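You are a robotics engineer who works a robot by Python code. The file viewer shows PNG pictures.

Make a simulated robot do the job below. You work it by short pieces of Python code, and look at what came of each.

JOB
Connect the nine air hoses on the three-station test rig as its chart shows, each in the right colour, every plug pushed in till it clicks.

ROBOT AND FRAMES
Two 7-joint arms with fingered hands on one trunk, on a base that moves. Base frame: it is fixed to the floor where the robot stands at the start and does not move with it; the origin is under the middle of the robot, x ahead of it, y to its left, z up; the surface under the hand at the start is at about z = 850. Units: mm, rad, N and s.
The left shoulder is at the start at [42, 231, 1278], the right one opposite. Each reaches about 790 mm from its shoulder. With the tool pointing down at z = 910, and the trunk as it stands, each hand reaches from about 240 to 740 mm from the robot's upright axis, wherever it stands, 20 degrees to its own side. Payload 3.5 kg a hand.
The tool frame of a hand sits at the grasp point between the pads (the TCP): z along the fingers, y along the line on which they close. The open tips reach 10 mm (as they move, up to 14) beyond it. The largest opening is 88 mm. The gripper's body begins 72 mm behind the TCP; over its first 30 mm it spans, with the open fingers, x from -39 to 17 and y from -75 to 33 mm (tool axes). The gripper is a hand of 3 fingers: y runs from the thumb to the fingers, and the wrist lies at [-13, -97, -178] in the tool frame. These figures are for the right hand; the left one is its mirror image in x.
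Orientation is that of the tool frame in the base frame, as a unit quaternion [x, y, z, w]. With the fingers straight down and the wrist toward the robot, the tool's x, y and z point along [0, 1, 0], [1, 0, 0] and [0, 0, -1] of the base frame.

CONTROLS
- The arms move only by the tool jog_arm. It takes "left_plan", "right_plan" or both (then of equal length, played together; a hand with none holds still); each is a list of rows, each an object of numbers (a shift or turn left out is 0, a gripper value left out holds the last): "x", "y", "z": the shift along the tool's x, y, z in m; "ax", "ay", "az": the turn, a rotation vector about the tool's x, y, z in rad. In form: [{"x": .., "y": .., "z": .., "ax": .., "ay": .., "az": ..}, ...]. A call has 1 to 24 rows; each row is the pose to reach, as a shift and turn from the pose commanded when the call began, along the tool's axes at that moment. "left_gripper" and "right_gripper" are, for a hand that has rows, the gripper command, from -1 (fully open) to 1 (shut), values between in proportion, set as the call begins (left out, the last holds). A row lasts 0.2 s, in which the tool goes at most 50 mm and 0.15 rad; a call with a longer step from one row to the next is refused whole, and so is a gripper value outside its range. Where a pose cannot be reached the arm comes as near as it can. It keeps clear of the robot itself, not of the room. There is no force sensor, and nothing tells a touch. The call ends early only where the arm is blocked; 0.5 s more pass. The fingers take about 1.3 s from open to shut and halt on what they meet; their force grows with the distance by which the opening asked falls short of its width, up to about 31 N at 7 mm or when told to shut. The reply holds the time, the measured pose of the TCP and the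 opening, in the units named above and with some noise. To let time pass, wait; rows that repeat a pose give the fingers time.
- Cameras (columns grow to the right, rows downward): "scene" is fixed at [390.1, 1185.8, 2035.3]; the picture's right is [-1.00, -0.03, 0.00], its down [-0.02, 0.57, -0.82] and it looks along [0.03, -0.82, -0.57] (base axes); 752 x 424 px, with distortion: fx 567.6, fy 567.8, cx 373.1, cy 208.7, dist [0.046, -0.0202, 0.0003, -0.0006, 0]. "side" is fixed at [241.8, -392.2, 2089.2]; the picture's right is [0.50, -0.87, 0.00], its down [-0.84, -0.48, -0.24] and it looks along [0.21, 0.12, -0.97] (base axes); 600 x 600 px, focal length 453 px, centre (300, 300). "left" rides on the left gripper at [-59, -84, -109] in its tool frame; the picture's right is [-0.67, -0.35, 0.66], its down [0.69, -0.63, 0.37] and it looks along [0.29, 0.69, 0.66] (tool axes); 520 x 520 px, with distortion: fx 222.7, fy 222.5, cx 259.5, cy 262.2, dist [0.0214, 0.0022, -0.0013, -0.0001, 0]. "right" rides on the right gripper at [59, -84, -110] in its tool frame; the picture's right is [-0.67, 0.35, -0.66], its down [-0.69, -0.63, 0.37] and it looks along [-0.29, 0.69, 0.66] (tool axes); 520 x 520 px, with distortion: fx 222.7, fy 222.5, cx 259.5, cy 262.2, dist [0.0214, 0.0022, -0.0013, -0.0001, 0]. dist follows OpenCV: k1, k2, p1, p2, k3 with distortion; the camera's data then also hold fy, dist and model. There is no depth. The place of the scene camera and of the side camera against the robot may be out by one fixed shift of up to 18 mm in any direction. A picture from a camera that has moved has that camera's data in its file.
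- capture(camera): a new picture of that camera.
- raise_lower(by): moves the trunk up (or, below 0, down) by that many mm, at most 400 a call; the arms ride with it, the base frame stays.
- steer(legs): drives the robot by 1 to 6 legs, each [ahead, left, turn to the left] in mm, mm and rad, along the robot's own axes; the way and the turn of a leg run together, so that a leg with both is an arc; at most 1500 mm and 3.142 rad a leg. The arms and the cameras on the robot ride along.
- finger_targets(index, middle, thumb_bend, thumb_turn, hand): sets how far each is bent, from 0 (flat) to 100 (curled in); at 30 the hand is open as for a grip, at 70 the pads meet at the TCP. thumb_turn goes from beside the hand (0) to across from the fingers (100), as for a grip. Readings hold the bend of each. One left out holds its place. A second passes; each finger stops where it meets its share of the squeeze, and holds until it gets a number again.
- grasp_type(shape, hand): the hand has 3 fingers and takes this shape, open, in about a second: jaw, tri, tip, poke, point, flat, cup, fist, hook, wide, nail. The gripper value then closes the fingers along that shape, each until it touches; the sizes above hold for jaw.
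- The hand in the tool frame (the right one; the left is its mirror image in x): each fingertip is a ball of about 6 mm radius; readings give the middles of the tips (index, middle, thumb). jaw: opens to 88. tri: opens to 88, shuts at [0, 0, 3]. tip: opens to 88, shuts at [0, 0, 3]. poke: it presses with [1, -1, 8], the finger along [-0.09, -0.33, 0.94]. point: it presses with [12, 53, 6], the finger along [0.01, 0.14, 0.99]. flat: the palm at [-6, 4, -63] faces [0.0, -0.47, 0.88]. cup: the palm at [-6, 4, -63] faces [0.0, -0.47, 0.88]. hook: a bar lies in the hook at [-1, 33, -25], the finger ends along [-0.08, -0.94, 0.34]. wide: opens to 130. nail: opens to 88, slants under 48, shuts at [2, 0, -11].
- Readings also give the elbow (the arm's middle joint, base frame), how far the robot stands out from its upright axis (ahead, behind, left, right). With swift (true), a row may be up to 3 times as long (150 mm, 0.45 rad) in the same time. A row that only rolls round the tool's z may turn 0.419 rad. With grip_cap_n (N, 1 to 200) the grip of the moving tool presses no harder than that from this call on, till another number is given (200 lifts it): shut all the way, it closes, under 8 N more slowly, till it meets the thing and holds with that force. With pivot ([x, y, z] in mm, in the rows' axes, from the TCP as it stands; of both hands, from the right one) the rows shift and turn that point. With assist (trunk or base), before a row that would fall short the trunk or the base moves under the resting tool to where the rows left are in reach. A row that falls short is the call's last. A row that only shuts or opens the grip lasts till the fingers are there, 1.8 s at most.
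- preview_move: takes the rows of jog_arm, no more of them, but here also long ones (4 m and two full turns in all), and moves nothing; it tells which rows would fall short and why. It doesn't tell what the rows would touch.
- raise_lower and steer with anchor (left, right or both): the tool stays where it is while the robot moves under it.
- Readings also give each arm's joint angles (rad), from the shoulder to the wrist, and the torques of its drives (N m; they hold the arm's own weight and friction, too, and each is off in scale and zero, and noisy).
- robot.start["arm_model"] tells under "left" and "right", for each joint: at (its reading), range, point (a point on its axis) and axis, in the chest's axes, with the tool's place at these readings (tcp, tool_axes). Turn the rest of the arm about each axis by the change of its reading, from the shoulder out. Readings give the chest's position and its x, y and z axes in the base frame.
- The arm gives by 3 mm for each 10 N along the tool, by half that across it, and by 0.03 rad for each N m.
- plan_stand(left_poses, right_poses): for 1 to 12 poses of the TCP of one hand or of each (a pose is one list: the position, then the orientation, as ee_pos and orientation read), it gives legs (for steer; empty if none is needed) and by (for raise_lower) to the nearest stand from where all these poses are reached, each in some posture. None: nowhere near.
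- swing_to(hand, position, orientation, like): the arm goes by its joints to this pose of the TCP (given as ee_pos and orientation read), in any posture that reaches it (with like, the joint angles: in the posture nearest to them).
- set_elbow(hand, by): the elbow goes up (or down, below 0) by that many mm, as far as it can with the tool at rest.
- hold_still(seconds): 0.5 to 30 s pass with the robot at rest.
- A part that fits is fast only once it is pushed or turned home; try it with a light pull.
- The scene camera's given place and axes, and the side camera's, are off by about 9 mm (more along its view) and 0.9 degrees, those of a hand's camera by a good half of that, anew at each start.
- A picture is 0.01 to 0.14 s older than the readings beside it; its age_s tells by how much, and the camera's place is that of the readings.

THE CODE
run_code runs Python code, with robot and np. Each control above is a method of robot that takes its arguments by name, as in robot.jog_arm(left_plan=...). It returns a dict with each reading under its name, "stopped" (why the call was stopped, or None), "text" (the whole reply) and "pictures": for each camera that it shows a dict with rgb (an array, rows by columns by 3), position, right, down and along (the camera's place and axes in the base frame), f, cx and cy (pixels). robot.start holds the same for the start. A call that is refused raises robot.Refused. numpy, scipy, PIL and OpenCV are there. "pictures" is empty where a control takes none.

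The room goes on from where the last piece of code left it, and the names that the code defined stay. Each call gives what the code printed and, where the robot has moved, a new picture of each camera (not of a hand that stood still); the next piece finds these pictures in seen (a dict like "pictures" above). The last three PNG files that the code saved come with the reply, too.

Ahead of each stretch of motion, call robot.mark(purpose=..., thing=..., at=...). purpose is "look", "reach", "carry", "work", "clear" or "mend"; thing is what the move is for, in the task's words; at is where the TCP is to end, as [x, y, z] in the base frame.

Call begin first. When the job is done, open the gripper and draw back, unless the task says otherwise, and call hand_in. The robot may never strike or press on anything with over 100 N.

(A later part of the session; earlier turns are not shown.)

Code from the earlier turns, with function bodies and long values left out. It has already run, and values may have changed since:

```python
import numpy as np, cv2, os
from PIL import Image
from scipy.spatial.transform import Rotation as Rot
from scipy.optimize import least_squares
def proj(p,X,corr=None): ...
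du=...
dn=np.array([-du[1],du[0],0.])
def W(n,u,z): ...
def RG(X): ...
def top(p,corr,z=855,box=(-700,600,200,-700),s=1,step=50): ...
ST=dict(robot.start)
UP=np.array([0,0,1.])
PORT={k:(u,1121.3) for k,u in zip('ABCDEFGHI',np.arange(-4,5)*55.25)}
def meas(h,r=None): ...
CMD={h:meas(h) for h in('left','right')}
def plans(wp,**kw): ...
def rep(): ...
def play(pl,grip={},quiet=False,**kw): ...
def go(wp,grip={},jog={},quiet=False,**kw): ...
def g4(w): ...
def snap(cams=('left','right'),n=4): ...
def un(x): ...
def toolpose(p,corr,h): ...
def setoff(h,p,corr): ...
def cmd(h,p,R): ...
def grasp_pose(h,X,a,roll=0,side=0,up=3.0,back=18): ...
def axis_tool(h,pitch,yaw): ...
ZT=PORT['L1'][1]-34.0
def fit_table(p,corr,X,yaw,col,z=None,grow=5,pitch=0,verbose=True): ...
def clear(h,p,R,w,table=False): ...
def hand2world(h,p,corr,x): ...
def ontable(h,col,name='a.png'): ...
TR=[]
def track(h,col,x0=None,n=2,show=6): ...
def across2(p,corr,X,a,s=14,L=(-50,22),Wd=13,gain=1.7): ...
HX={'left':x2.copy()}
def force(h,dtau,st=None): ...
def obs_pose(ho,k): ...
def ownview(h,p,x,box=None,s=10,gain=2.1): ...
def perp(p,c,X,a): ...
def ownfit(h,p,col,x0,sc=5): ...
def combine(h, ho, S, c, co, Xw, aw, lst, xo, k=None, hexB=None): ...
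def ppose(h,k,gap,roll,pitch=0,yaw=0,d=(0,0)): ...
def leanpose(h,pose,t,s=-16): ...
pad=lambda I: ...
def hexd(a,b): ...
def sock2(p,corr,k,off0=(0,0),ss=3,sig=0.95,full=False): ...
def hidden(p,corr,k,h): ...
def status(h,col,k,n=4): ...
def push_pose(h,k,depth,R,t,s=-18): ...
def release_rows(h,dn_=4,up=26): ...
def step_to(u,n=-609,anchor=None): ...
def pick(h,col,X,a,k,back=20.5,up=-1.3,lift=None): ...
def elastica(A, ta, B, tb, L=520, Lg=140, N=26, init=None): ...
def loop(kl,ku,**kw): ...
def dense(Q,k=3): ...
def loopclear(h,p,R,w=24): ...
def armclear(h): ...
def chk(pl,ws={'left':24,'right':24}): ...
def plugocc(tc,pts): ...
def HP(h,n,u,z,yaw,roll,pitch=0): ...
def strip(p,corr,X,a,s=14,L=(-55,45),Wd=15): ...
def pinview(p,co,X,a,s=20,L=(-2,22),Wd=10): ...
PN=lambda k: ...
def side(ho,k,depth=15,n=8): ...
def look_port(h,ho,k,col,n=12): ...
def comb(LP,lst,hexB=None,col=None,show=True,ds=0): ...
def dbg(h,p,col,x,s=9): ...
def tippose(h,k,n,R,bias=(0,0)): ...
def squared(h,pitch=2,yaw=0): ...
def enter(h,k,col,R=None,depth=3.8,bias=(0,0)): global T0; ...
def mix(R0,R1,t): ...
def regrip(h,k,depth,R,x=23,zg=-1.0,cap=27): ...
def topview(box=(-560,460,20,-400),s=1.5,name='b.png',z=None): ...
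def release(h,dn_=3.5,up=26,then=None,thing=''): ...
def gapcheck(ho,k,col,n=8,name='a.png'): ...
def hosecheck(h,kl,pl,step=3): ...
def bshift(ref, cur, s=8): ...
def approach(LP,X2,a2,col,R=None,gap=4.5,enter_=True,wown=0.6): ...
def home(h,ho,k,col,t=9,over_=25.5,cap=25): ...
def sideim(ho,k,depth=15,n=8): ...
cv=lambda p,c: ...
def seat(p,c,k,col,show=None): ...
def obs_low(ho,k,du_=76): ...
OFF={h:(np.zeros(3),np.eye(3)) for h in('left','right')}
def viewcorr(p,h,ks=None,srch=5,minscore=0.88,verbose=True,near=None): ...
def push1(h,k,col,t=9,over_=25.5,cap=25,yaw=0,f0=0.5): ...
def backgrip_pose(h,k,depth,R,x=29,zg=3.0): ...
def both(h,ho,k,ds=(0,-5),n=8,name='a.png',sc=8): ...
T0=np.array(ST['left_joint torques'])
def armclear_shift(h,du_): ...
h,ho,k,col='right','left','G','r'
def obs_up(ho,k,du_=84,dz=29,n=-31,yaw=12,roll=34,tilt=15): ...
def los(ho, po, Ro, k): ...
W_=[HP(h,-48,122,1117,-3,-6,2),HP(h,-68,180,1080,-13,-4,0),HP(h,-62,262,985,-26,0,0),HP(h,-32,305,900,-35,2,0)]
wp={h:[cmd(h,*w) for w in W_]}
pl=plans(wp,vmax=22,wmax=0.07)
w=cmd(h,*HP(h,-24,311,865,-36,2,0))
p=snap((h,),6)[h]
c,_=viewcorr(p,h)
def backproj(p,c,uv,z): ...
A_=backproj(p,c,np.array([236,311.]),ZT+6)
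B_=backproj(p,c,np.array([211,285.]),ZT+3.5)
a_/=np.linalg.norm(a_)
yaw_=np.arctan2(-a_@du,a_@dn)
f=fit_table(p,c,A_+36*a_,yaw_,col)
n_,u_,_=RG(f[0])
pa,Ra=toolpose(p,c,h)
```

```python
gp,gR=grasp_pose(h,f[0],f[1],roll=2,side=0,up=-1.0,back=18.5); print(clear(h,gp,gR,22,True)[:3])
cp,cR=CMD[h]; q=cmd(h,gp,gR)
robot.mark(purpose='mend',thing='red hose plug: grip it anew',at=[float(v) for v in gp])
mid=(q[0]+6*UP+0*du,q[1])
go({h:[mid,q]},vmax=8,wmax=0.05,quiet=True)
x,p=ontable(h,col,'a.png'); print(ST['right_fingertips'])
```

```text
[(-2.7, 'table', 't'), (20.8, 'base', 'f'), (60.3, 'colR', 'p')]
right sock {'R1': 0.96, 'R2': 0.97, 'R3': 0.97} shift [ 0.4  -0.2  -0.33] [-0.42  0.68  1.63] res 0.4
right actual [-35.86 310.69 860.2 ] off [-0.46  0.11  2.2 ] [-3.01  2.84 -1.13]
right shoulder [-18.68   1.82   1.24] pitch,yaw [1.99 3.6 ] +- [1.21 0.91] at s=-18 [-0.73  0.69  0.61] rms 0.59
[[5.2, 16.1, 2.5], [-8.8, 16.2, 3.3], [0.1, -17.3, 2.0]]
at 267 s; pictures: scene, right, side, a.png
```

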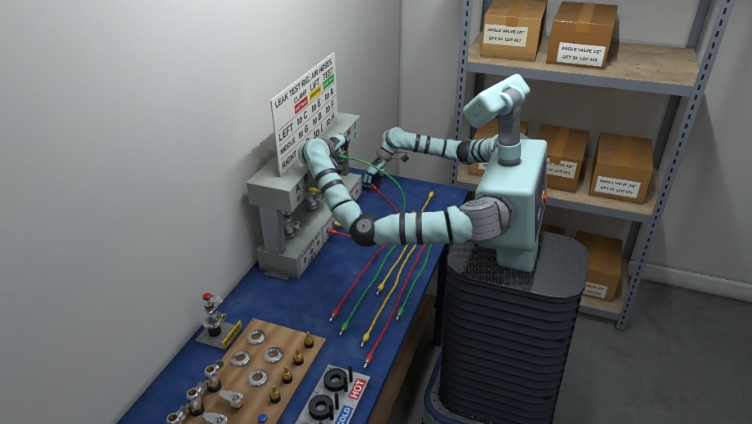

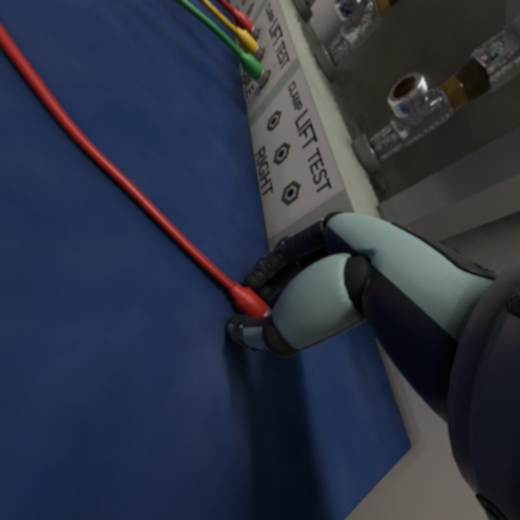

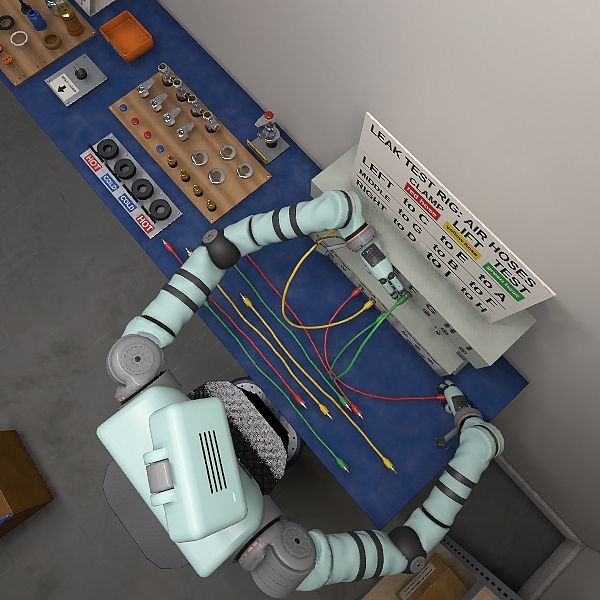

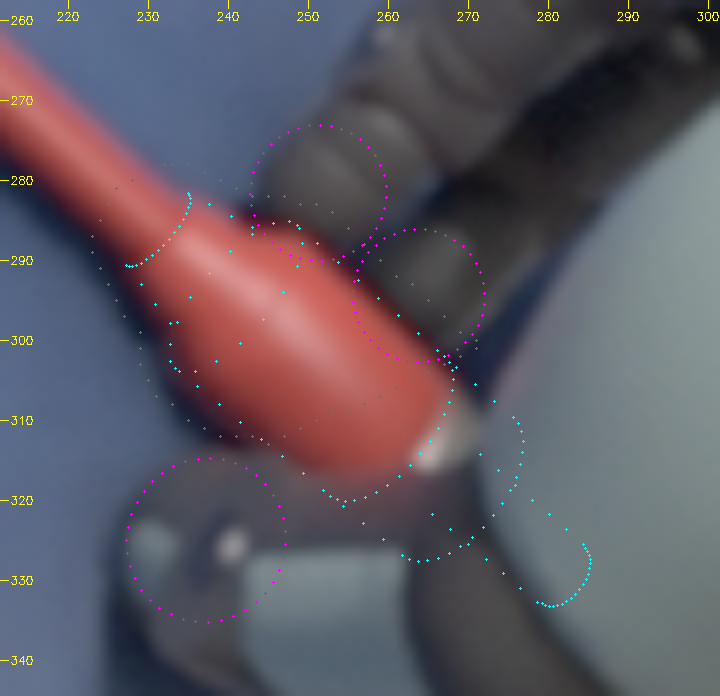

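```python
TR.clear(); cp,cR=CMD[h]; play({h:[(cp,cR)]},{h:g4(4)},quiet=True,grip_cap_n=16)
x,p=track(h,col,x,show=3); print(x,ST['right_bend'])
```

```text
t 268.0 w 8.5 [[4.9, 7.6, 3.5], [-9.9, 7.1, 2.5], [0.2, -13.6, 1.5]]
right shoulder [-19.41  -3.75   0.89] pitch,yaw [-0.67 -2.13] +- [0.75 0.54] at s=-18 [-1.43 -3.08  1.1 ] rms 0.6
[-19.41  -3.75   0.89  -0.01  -0.04] [70.0, 69.0, 63.0, 100.0]
at 268 s; pictures: scene, right, side, t.png
```

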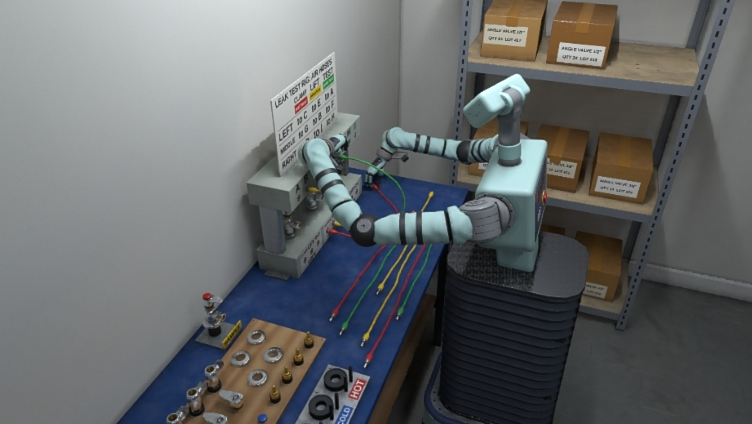

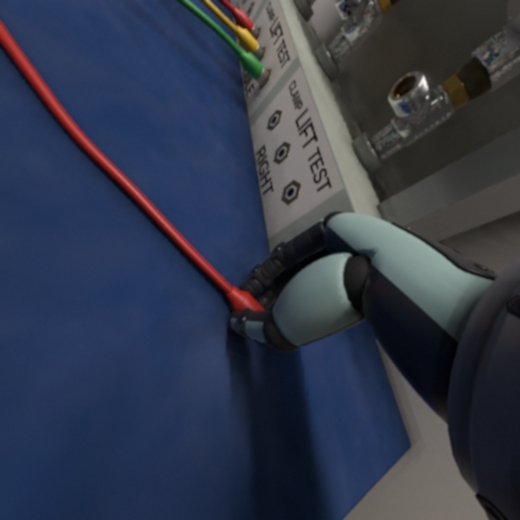

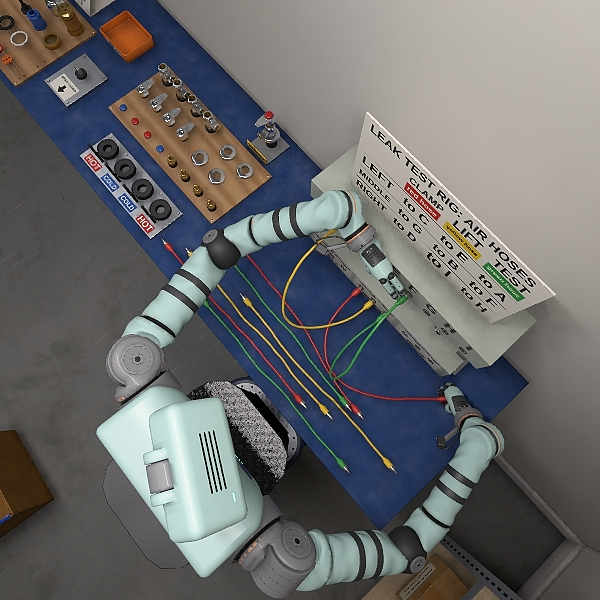

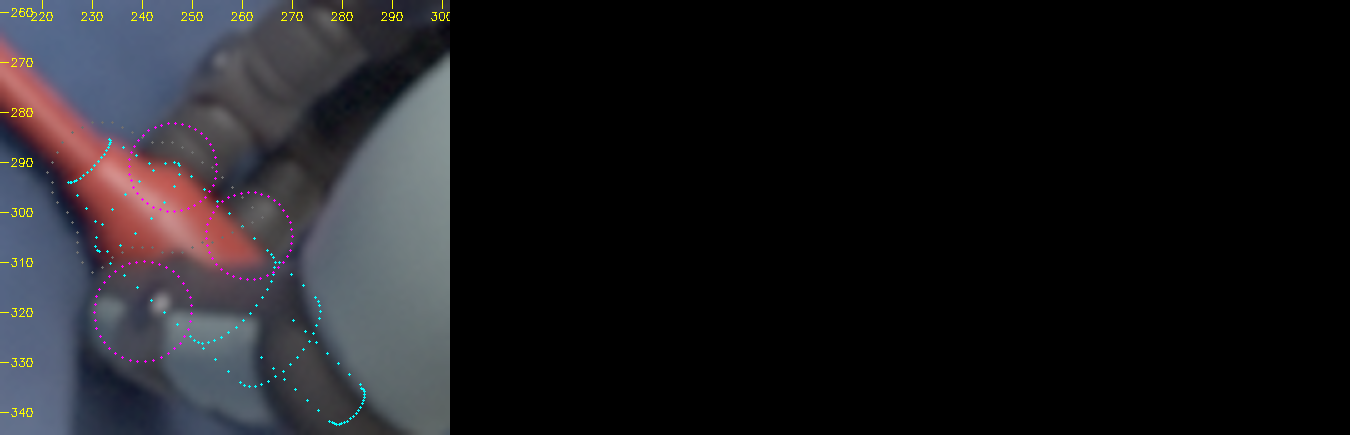

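```python
HX[h]=np.array([-19.6,-3.5,0.5,-0.03,-0.04]); OFF[h]=(1.0*dn-1.0*du+0.5*UP,np.eye(3))
W_=[HP(h,-32,312,888,-34,2,2),HP(h,-60,265,985,-26,0,11),HP(h,-68,180,1085,-13,-4,12),HP(h,-46,122,1119,-3,-6,6),ppose(h,k,12,-6,4)]
wp={h:[cmd(h,*w) for w in W_]}; pl=plans(wp,vmax=24,wmax=0.07); chk(pl,{'left':24,'right':9})
robot.mark(purpose='carry',thing='red hose plug to port G',at=[float(v) for v in W_[-1][0]])
play(pl,quiet=True)
LP=look_port(h,ho,k,col); print(ST['right_fingertips'],ST['clock'])
```

```text
right least clearance ((19.8, 'plugF', 'f'), 16) of 17
hand gap 24.3
right loops ((26, 'M3F', 'f'), 16)
right sock {'H': 0.98, 'R1': 0.99, 'R2': 0.92, 'R3': 0.98} shift [0.45 0.46 0.51] [-1.41  0.02  0.2 ] res 0.3
left sock {'E': 0.96, 'R1': 0.98, 'R3': 0.96} shift [0.13 1.09 0.55] [ 0.34 -1.52  1.61] res 0.2
right actual [ -47.26  106.67 1119.62] off [ 0.42 -1.51 -0.7 ] [-2.77 -0.11  3.07]
tip [ -12.58  109.38 1121.24] port [ 110.  1122.4] axis [-0.2  4. ]
right shoulder [-20.63  -3.33  -0.27] pitch,yaw [-4.63 -2.23] +- [0.53 0.17] at s=-18 [-2.71 -2.63  1.18] rms 0.73
own-perp change at tip -1.06 e [ 0.04  0.87 -0.49] cross e [-0.07  0.29  0.95]
[[4.9, 7.6, 3.5], [-9.9, 7.1, 2.5], [0.2, -13.6, 1.5]] 272.4
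at 272 s; pictures: scene, right, side, a.png
```

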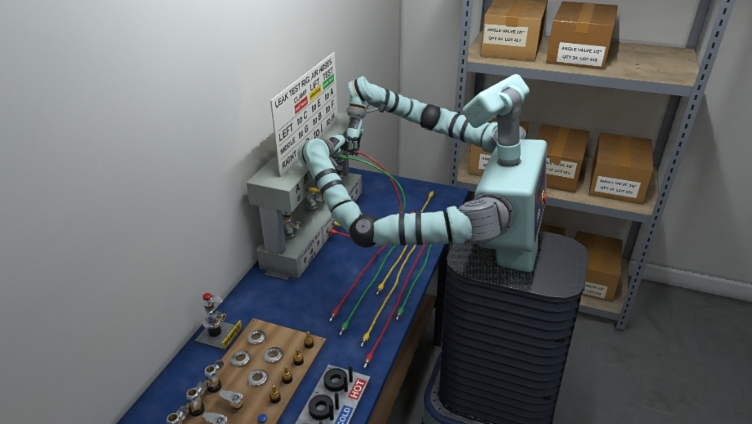

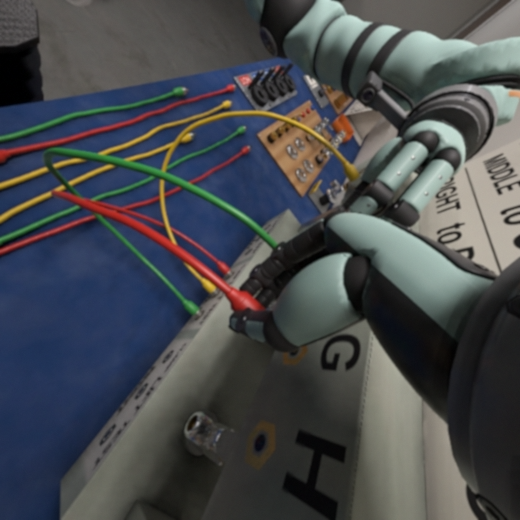

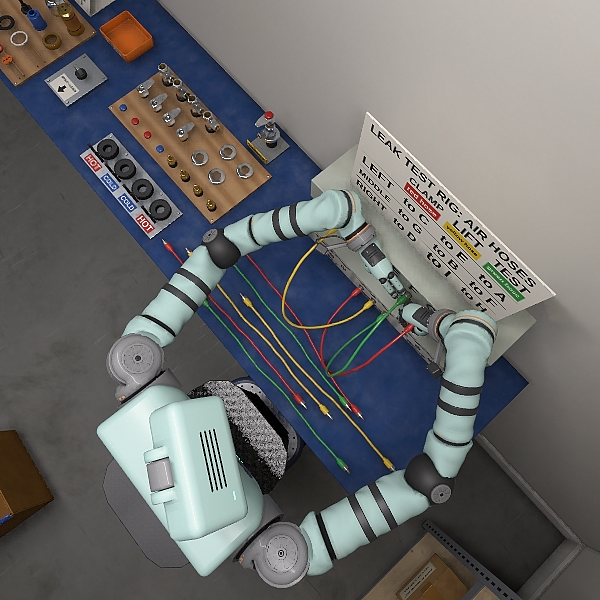

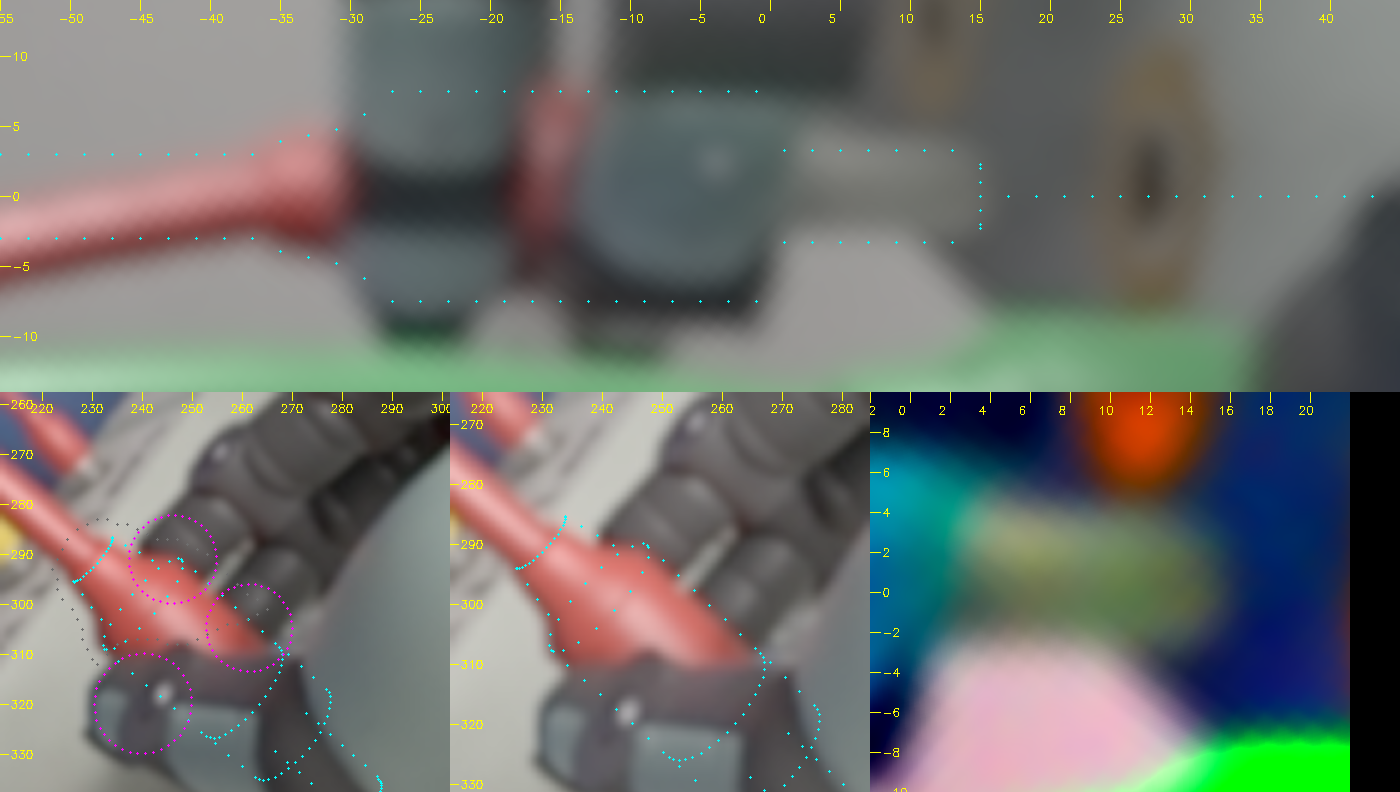

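```python
X2,a2=comb(LP,[(-36,0.7),(-15,1.0),(7,0.8),(12,0.5)],hexB=1.0,col=col,show=False)
R=squared(h,3,0)
bias=approach(LP,X2,a2,col,R=R,enter_=False,gap=4.0); print(bias,ST['clock'])
```

```text
socket predicted 0.5 seen 1.0
own offs [[-29.12, 0.31], [-8.91, -0.3], [11.55, -0.91]] HX [-19.6   -3.1    0.09] [-2.3 -0.6] tip [ -12.62  108.47 1121.7 ] axis [-2.   4.3]
right shoulder [-20.49  -2.95   0.08] pitch,yaw [-2.65 -0.56] +- [0.51 0.17] at s=-18 [-2.51 -2.77  0.91] rms 0.73
socket predicted 0.5 seen 1.0
own offs [[-29.07, 0.31], [-9.1, -0.37], [10.84, -1.05]] HX [-19.61  -2.99   0.04] [-2.4 -0.3] tip [ -12.62  108.3  1121.75] axis [-2.2  4.4]
right actual [ -38.48  107.7  1122.19] off [ 0.97 -0.86  0.35] [-4.97  2.32  1.22]
right shoulder [-20.36  -2.93   0.13] pitch,yaw [-2.19 -0.47] +- [0.51 0.17] at s=-18 [-2.37 -2.78  0.82] rms 0.77
cross shift 0.00 along 1.75 match 0.91; own 0.06; tip [  -3.45  110.75 1123.57] port [ 110.  1122.4]
NOT ENTERED
[-0.04  0.01] 273.4
at 273 s; pictures: scene, right, side, b.png
```

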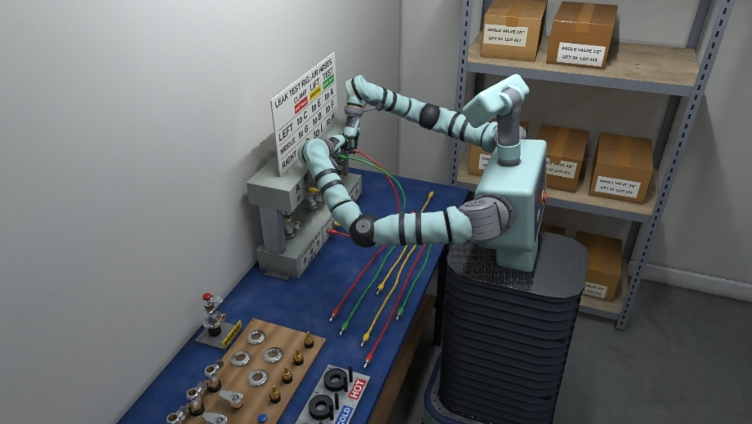

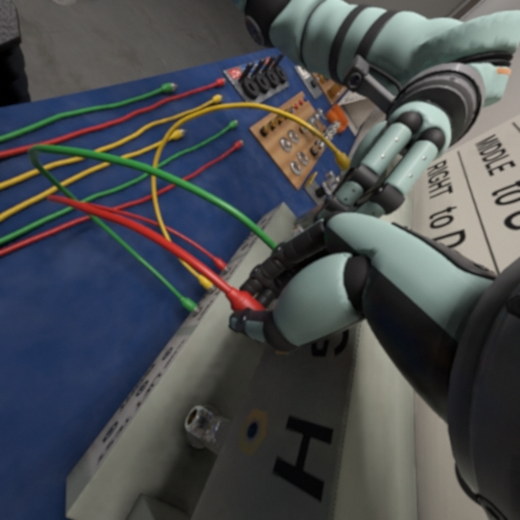

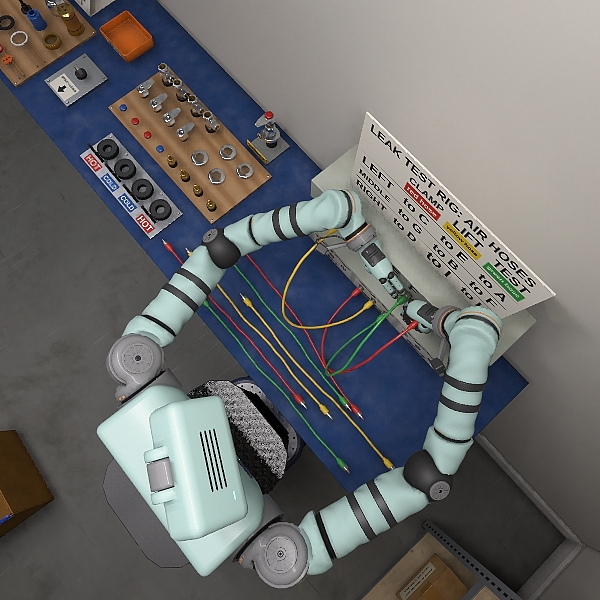

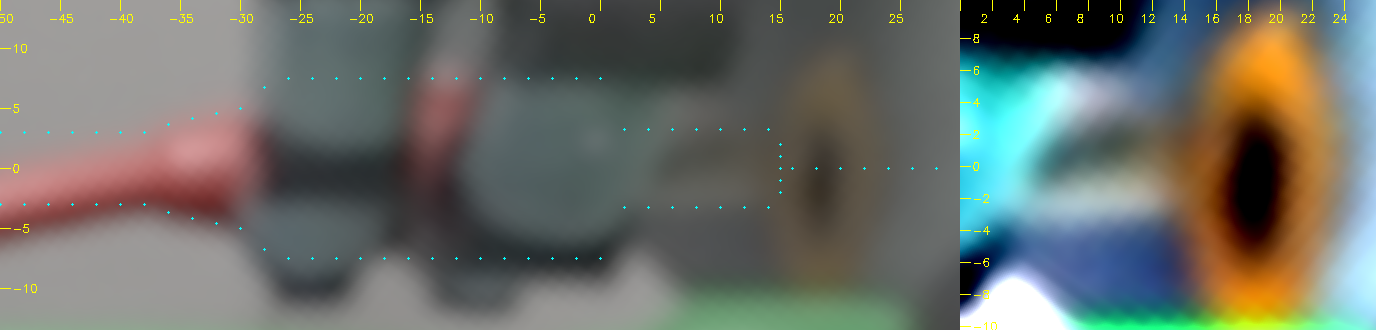

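```python
x,p,c=enter(h,k,col,None,bias=bias); side(ho,k,4)
```

```text
right shoulder [-19.32  -2.88   1.23] pitch,yaw [ 0.94 -0.34] +- [0.41 0.17] at s=-18 [-1.32 -2.77  0.94] rms 0.84
hand pushes (n,u,z) [ 6.04  0.9  -0.  ] res [ 0.65 -0.63 -0.12 -0.16 -0.01 -0.08 -0.03]
TCP [ -32.5  106.6 1120.7] lag [-1.3 -0.4 -0.3] depth 1.8 tip [ 109.7 1120.1] w 8.5 [[4.9, 7.6, 3.5], [-7.8, 6.9, 3.8], [1.4, -13.6, 2.6]]
at 275 s; pictures: scene, right, side, t.png, a.png
```

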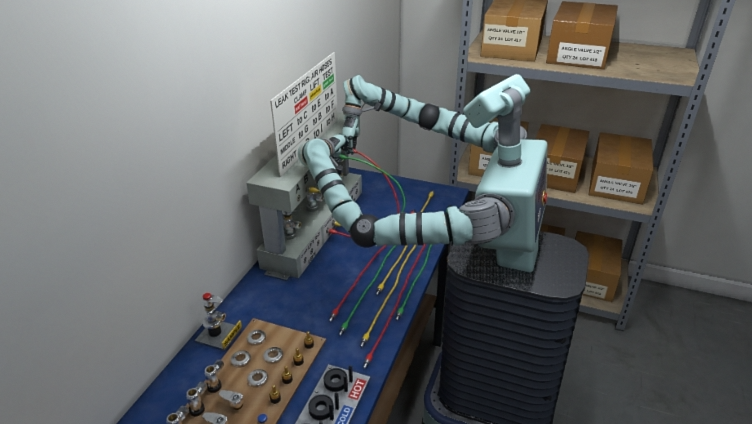

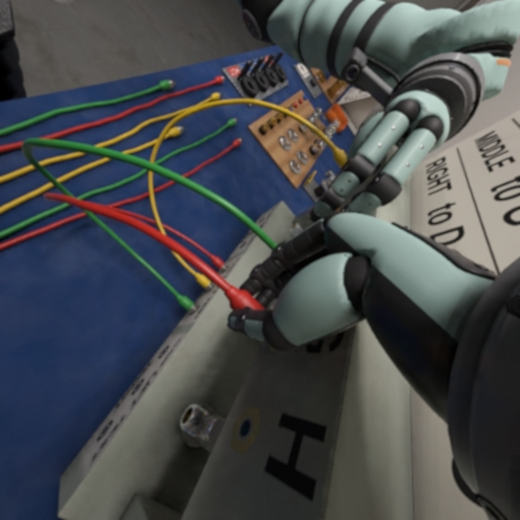

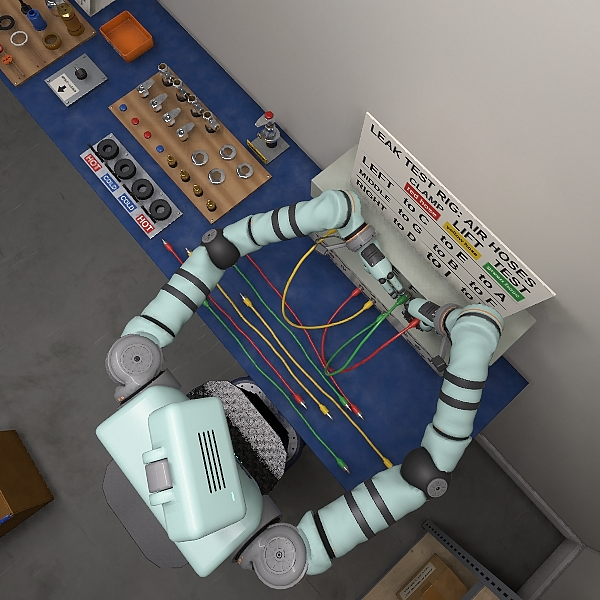

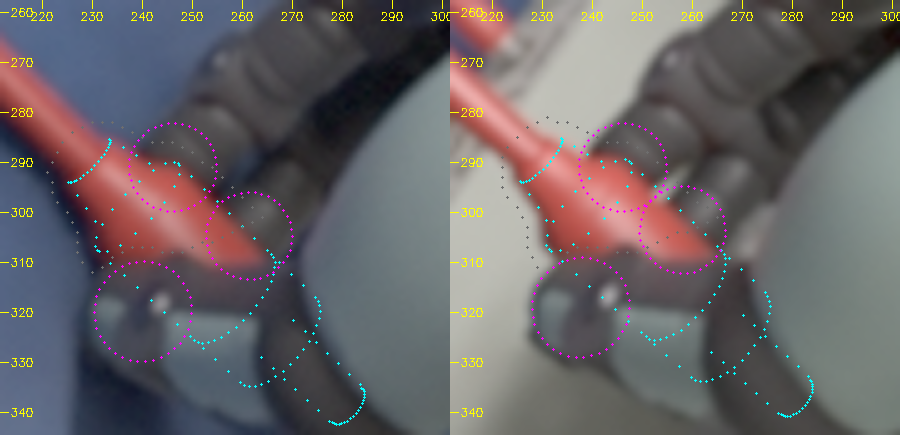

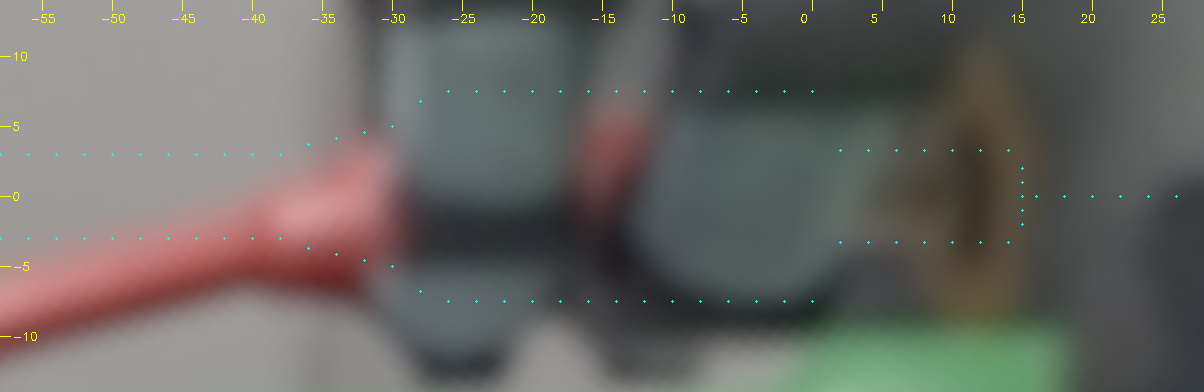

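```python
S=snap(('left','right'),20); co,_=viewcorr(S[ho],ho,near=k); c,_=viewcorr(S[h],h,near=k)
A=pinview(S[ho],co,W(-15,*PORT[k]),dn,s=24,L=(2,24),Wd=10)
xo,im=ownfit(h,S[h],col,HX[h],sc=5); Xo,ao=hand2world(h,S[h],c,xo); print(RG(Xo+15*ao))
x1=HX[h].copy(); x1[0]=xo[0]; Xw,aw=hand2world(h,S[h],c,x1); print('with old angles',RG(Xw+15*aw))
B=ownview(h,S[h],x1,s=6)
Image.fromarray(np.hstack([A[:480],np.pad(B,((0,max(0,480-B.shape[0])),(0,0),(0,0)))[:480]])).save('a.png')
Image.fromarray(across2(S[ho],co,Xw,aw,s=16,L=(-50,25),Wd=14)).save('b.png'); print(ST['right_fingertips'],ST['clock'])
```

```text
left sock {'E': 0.96, 'R1': 0.98, 'R3': 0.96} shift [-0.04  0.35  0.11] [-0.94  0.06  0.67] res 0.6
right sock {'H': 0.96, 'R1': 0.98, 'R3': 0.97} shift [-0.32 -1.46  1.18] [ 0.08 -0.44  0.88] res 0.7
right shoulder [-19.42  -2.93   0.91] pitch,yaw [ 0.39 -0.42] +- [0.43 0.17] at s=-18 [-1.42 -2.8   0.79] rms 0.83
[   1.89  109.69 1120.58]
with old angles [   1.86  109.55 1122.18]
[[4.9, 7.6, 3.5], [-7.8, 6.9, 3.8], [1.4, -13.6, 2.6]] 274.6
at 275 s; pictures: a.png, b.png
```

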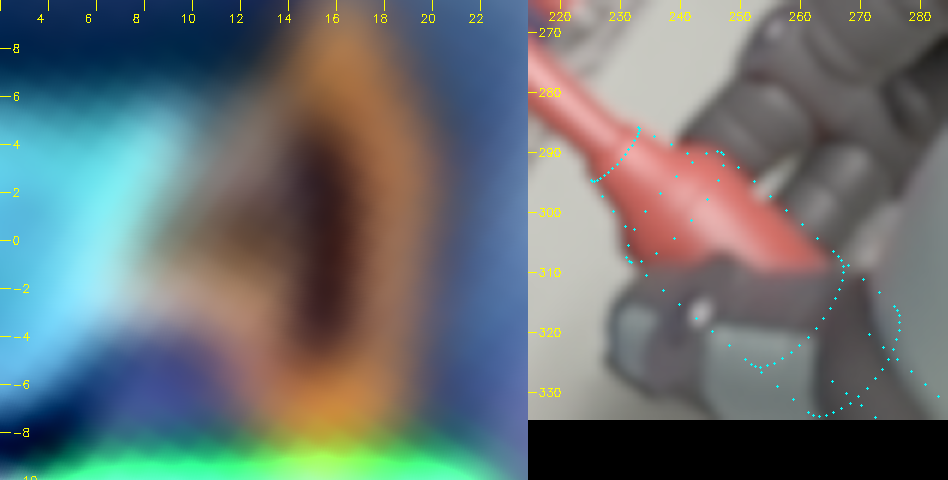

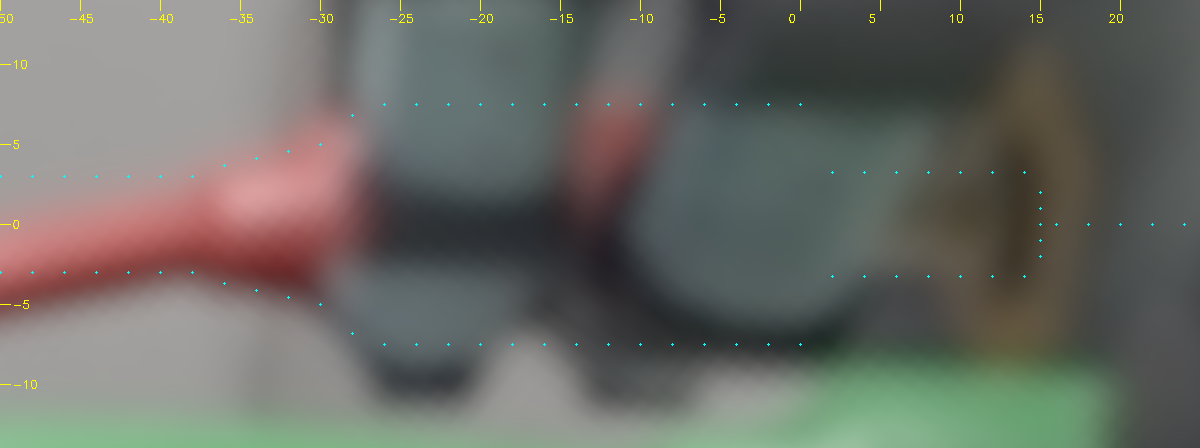

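```python
cp,cR=CMD[h]
play({h:[(cp+a*dn+b*du,cR) for a,b in((0.3,1.0),(0.7,1.6),(1.1,0),(1.5,-1.6),(1.9,-1.0),(2.4,0))]},quiet=True)
x,p,c=status(h,col,k); side(ho,k,6)
```

```text
right shoulder [-17.95  -2.83   1.57] pitch,yaw [ 2.67 -0.52] +- [0.37 0.16] at s=-18 [ 0.03 -2.66  0.73] rms 0.92
hand pushes (n,u,z) [8.31 2.71 0.87] res [ 0.36 -0.35 -0.06 -0.15  0.01 -0.05 -0.06]
TCP [ -31.7  105.4 1121.2] lag [-2.9 -1.5  0.2] depth 1.3 tip [ 108.6 1119.8] w 7.5 [[5.2, 8.9, 4.2], [-7.8, 6.9, 3.8], [3.0, -12.6, 2.0]]
at 276 s; pictures: scene, side, t.png, a.png
```

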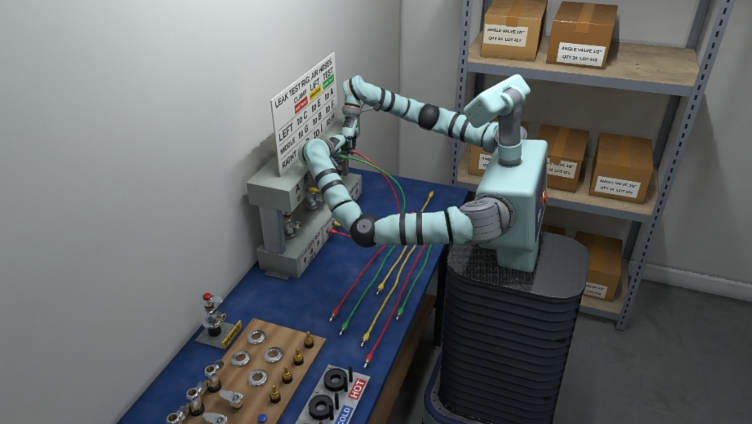

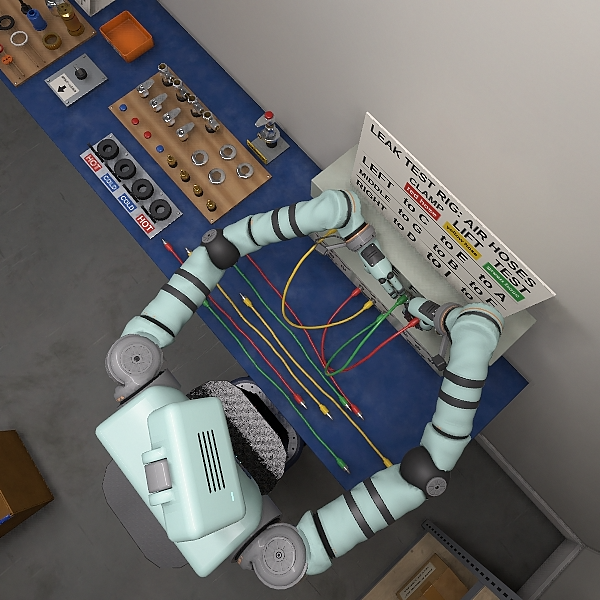

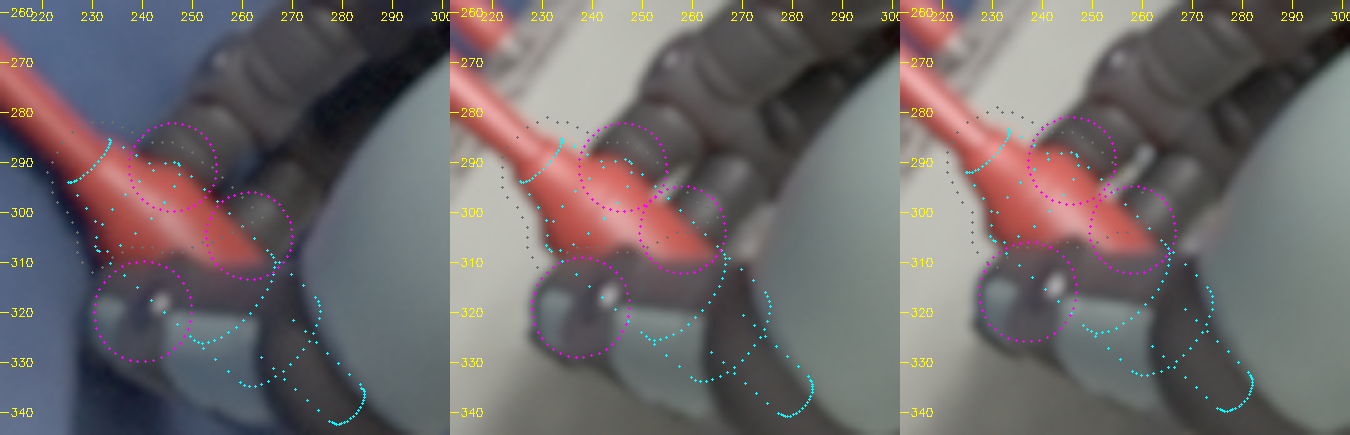

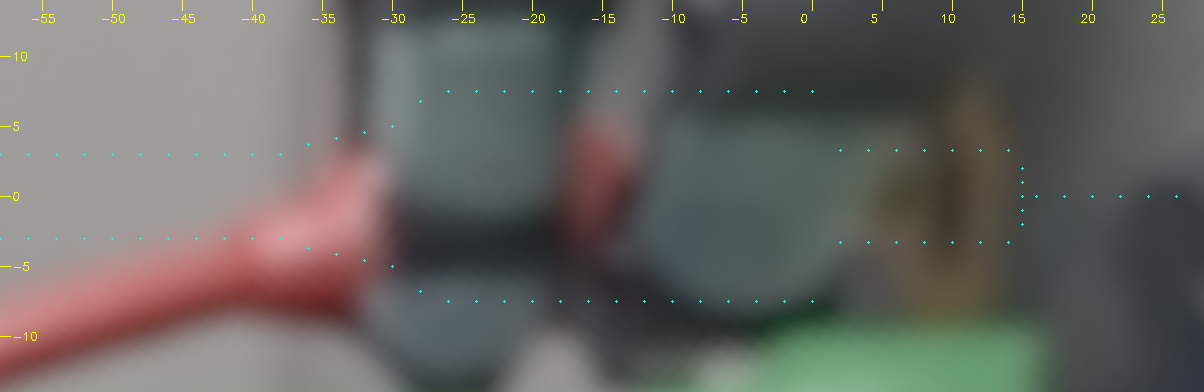

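```python
cp,cR=CMD[h]
robot.mark(purpose='mend',thing='red hose plug: aim again at port G',at=[float(v) for v in cp-7*dn-2*du])
play({h:[(cp-4*dn,cR),(cp-7*dn-1*du,cR),(cp-7.5*dn-2*du,cR)]},quiet=True)
HX[h][0]=-18.6
LP=look_port(h,ho,k,col,n=16); print(ST['right_fingertips'],ST['clock'])
```

```text
right sock {'H': 0.97, 'R1': 0.98, 'R2': 0.88, 'R3': 0.97} shift [-0.24  0.12  0.25] [-1.33 -0.96  0.62] res 0.5
left sock {'E': 0.96, 'R1': 0.98, 'R3': 0.96} shift [0.28 0.45 0.34] [-0.18 -0.59  0.99] res 0.2
right actual [ -35.57  105.49 1120.63] off [ 1.72 -0.33 -0.07] [-5.89  3.68  0.59]
tip [  -2.    108.52 1122.05] port [ 110.  1122.4] axis [0.1 3.2]
right shoulder [-20.81  -2.88  -1.28] pitch,yaw [-8.25 -0.39] +- [0.5  0.17] at s=-18 [-2.99 -2.76  1.3 ] rms 0.75
own-perp change at tip -1.67 e [ 0.02  0.88 -0.48] cross e [-0.05  0.29  0.96]
[[4.4, 7.2, 2.8], [-8.2, 7.8, 2.1], [-1.5, -14.4, 2.8]] 277.1
at 277 s; pictures: scene, right, side, a.png
```

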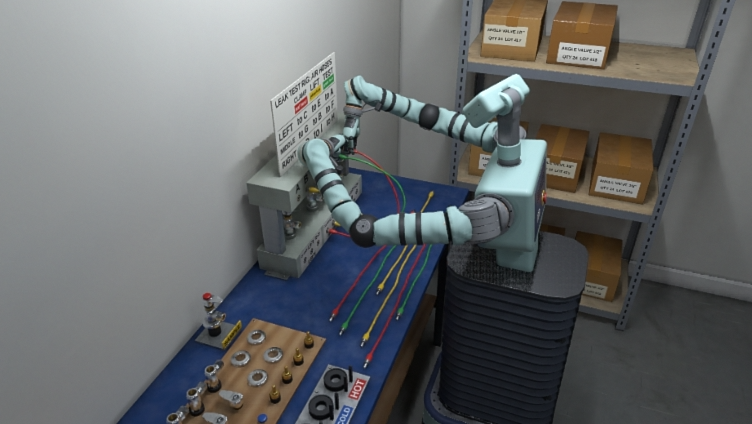

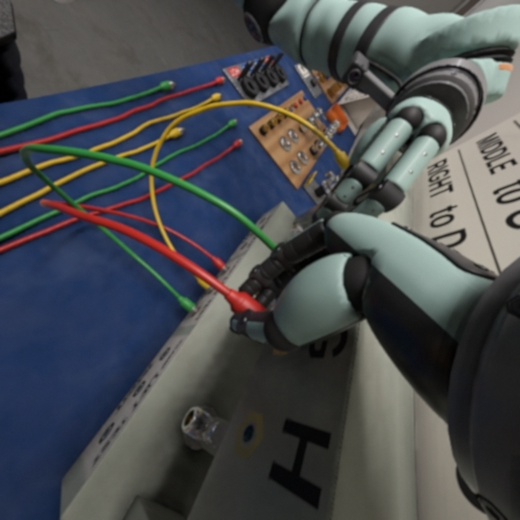

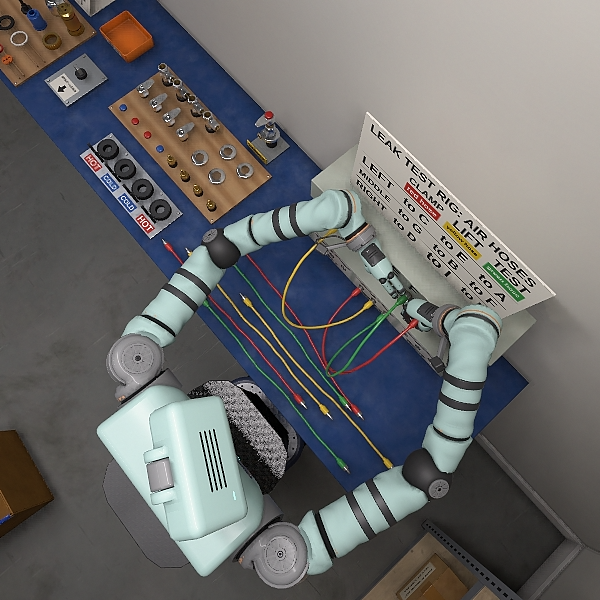

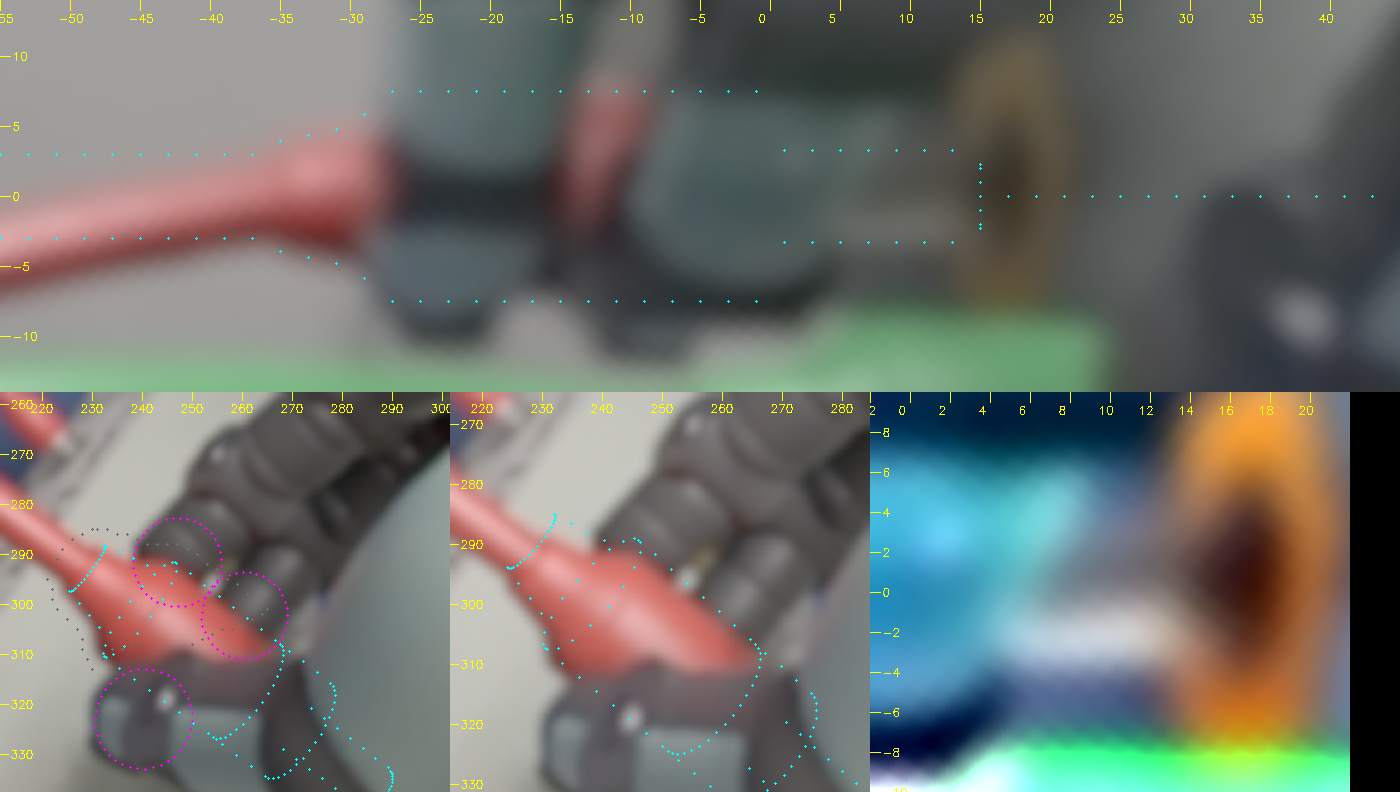

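```python
force(h,np.array(ST[h+'_joint torques'])-T0)
X2,a2=comb(LP,[(-36,0.6),(8,-0.6),(12,-0.7)],hexB=0.7,col=col,show=True)
R=squared(h,3,0); print(np.degrees(Rot.from_matrix(R@(OFF[h][1]@CMD[h][1]).T).as_rotvec()), clear(h,*tippose(h,k,10,R),9)[:3])
```

```text
hand pushes (n,u,z) [-0.79  0.2  -0.06] res [ 0.51 -0.6  -0.05 -0.54  0.04 -0.07 -0.05]
socket predicted 0.68 seen 0.7
own offs [[-28.07, 0.94], [-7.66, -0.22], [13.26, -1.4]] HX [-18.61  -2.15   0.09] [-2.4  3.6] tip [  -2.02  106.66 1121.78] axis [-3.8  2.8]
right shoulder [-20.75  -1.83   0.71] pitch,yaw [-1.61  3.55] +- [0.51 0.17] at s=-18 [-2.79 -2.95  1.22] rms 0.76
socket predicted 0.68 seen 0.7
own offs [[-27.77, 0.93], [-8.22, -0.03], [11.04, -0.98]] HX [-18.61  -2.35   0.18] [-2.2  3.2] tip [  -2.01  106.98 1121.68] axis [-3.4  2.6]
[ 0.06 -0.38 -3.38] [(2.4, 'beam', 'f'), (18.0, 'plugF', 'f'), (34.0, 'chart', 'w')]
at 277 s; pictures: a.png
```

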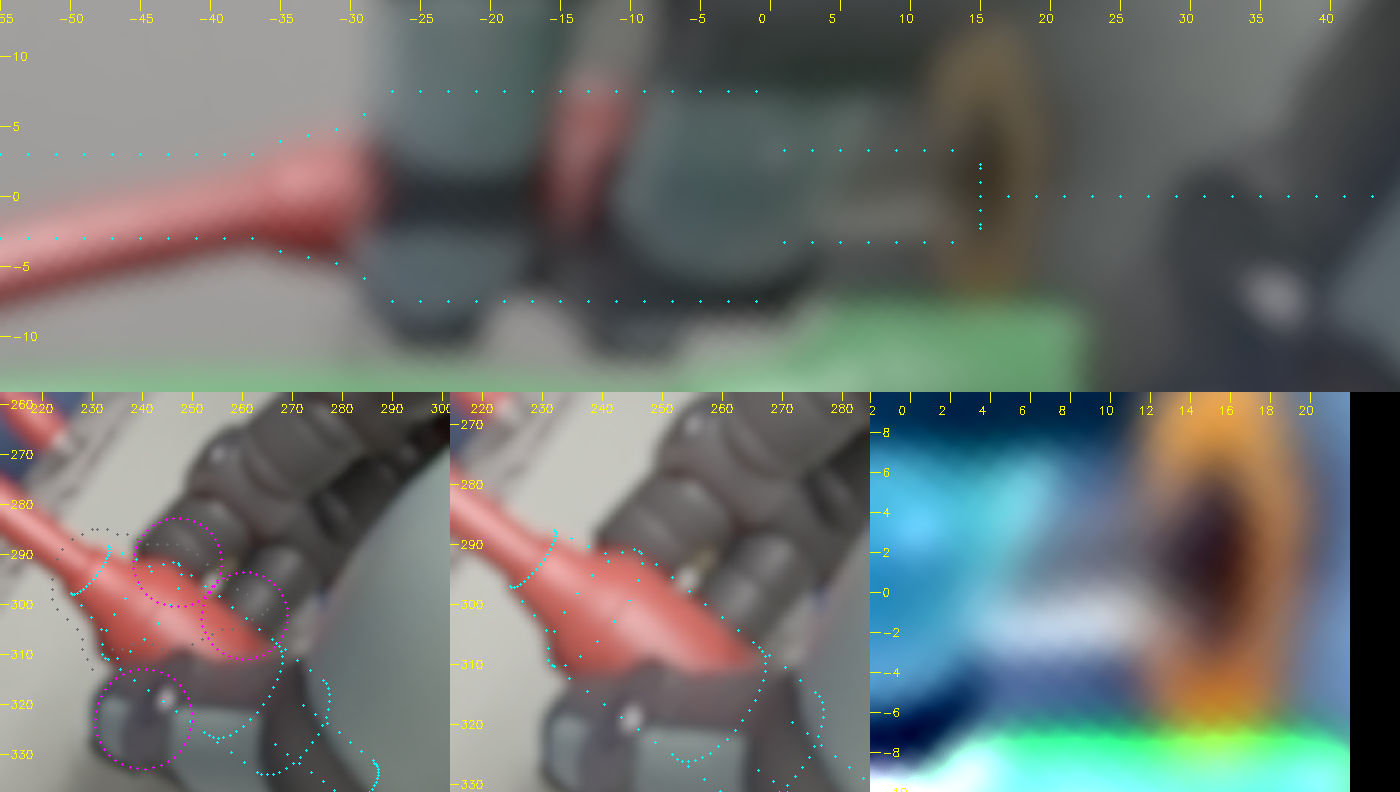

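```python
HX[h][:3]+=1.4*axis_tool(h,*HX[h][3:])
robot.mark(purpose='work',thing='red hose plug into port G',at=[float(v) for v in tippose(h,k,15,OFF[h][1]@CMD[h][1])[0]])
x,p,c=enter(h,k,col,None,bias=(-1.0,0.1),depth=4.2); side(ho,k,4)
```

```text
right shoulder [-20.29  -2.06   0.28] pitch,yaw [-1.88  3.27] +- [0.52 0.17] at s=-18 [-2.33 -3.09  0.87] rms 0.75
hand pushes (n,u,z) [ 1.11  0.02 -0.18] res [-0.42  0.41  0.09  0.59 -0.05  0.04  0.02]
TCP [ -32.9  108.1 1121.1] lag [-1.1  0.5 -0.3] depth 2.4 tip [ 109.3 1121.9] w 8.3 [[6.2, 7.6, 2.8], [-8.2, 7.8, 2.1], [0.2, -13.5, 1.8]]
at 278 s; pictures: scene, right, side, t.png, a.png
```

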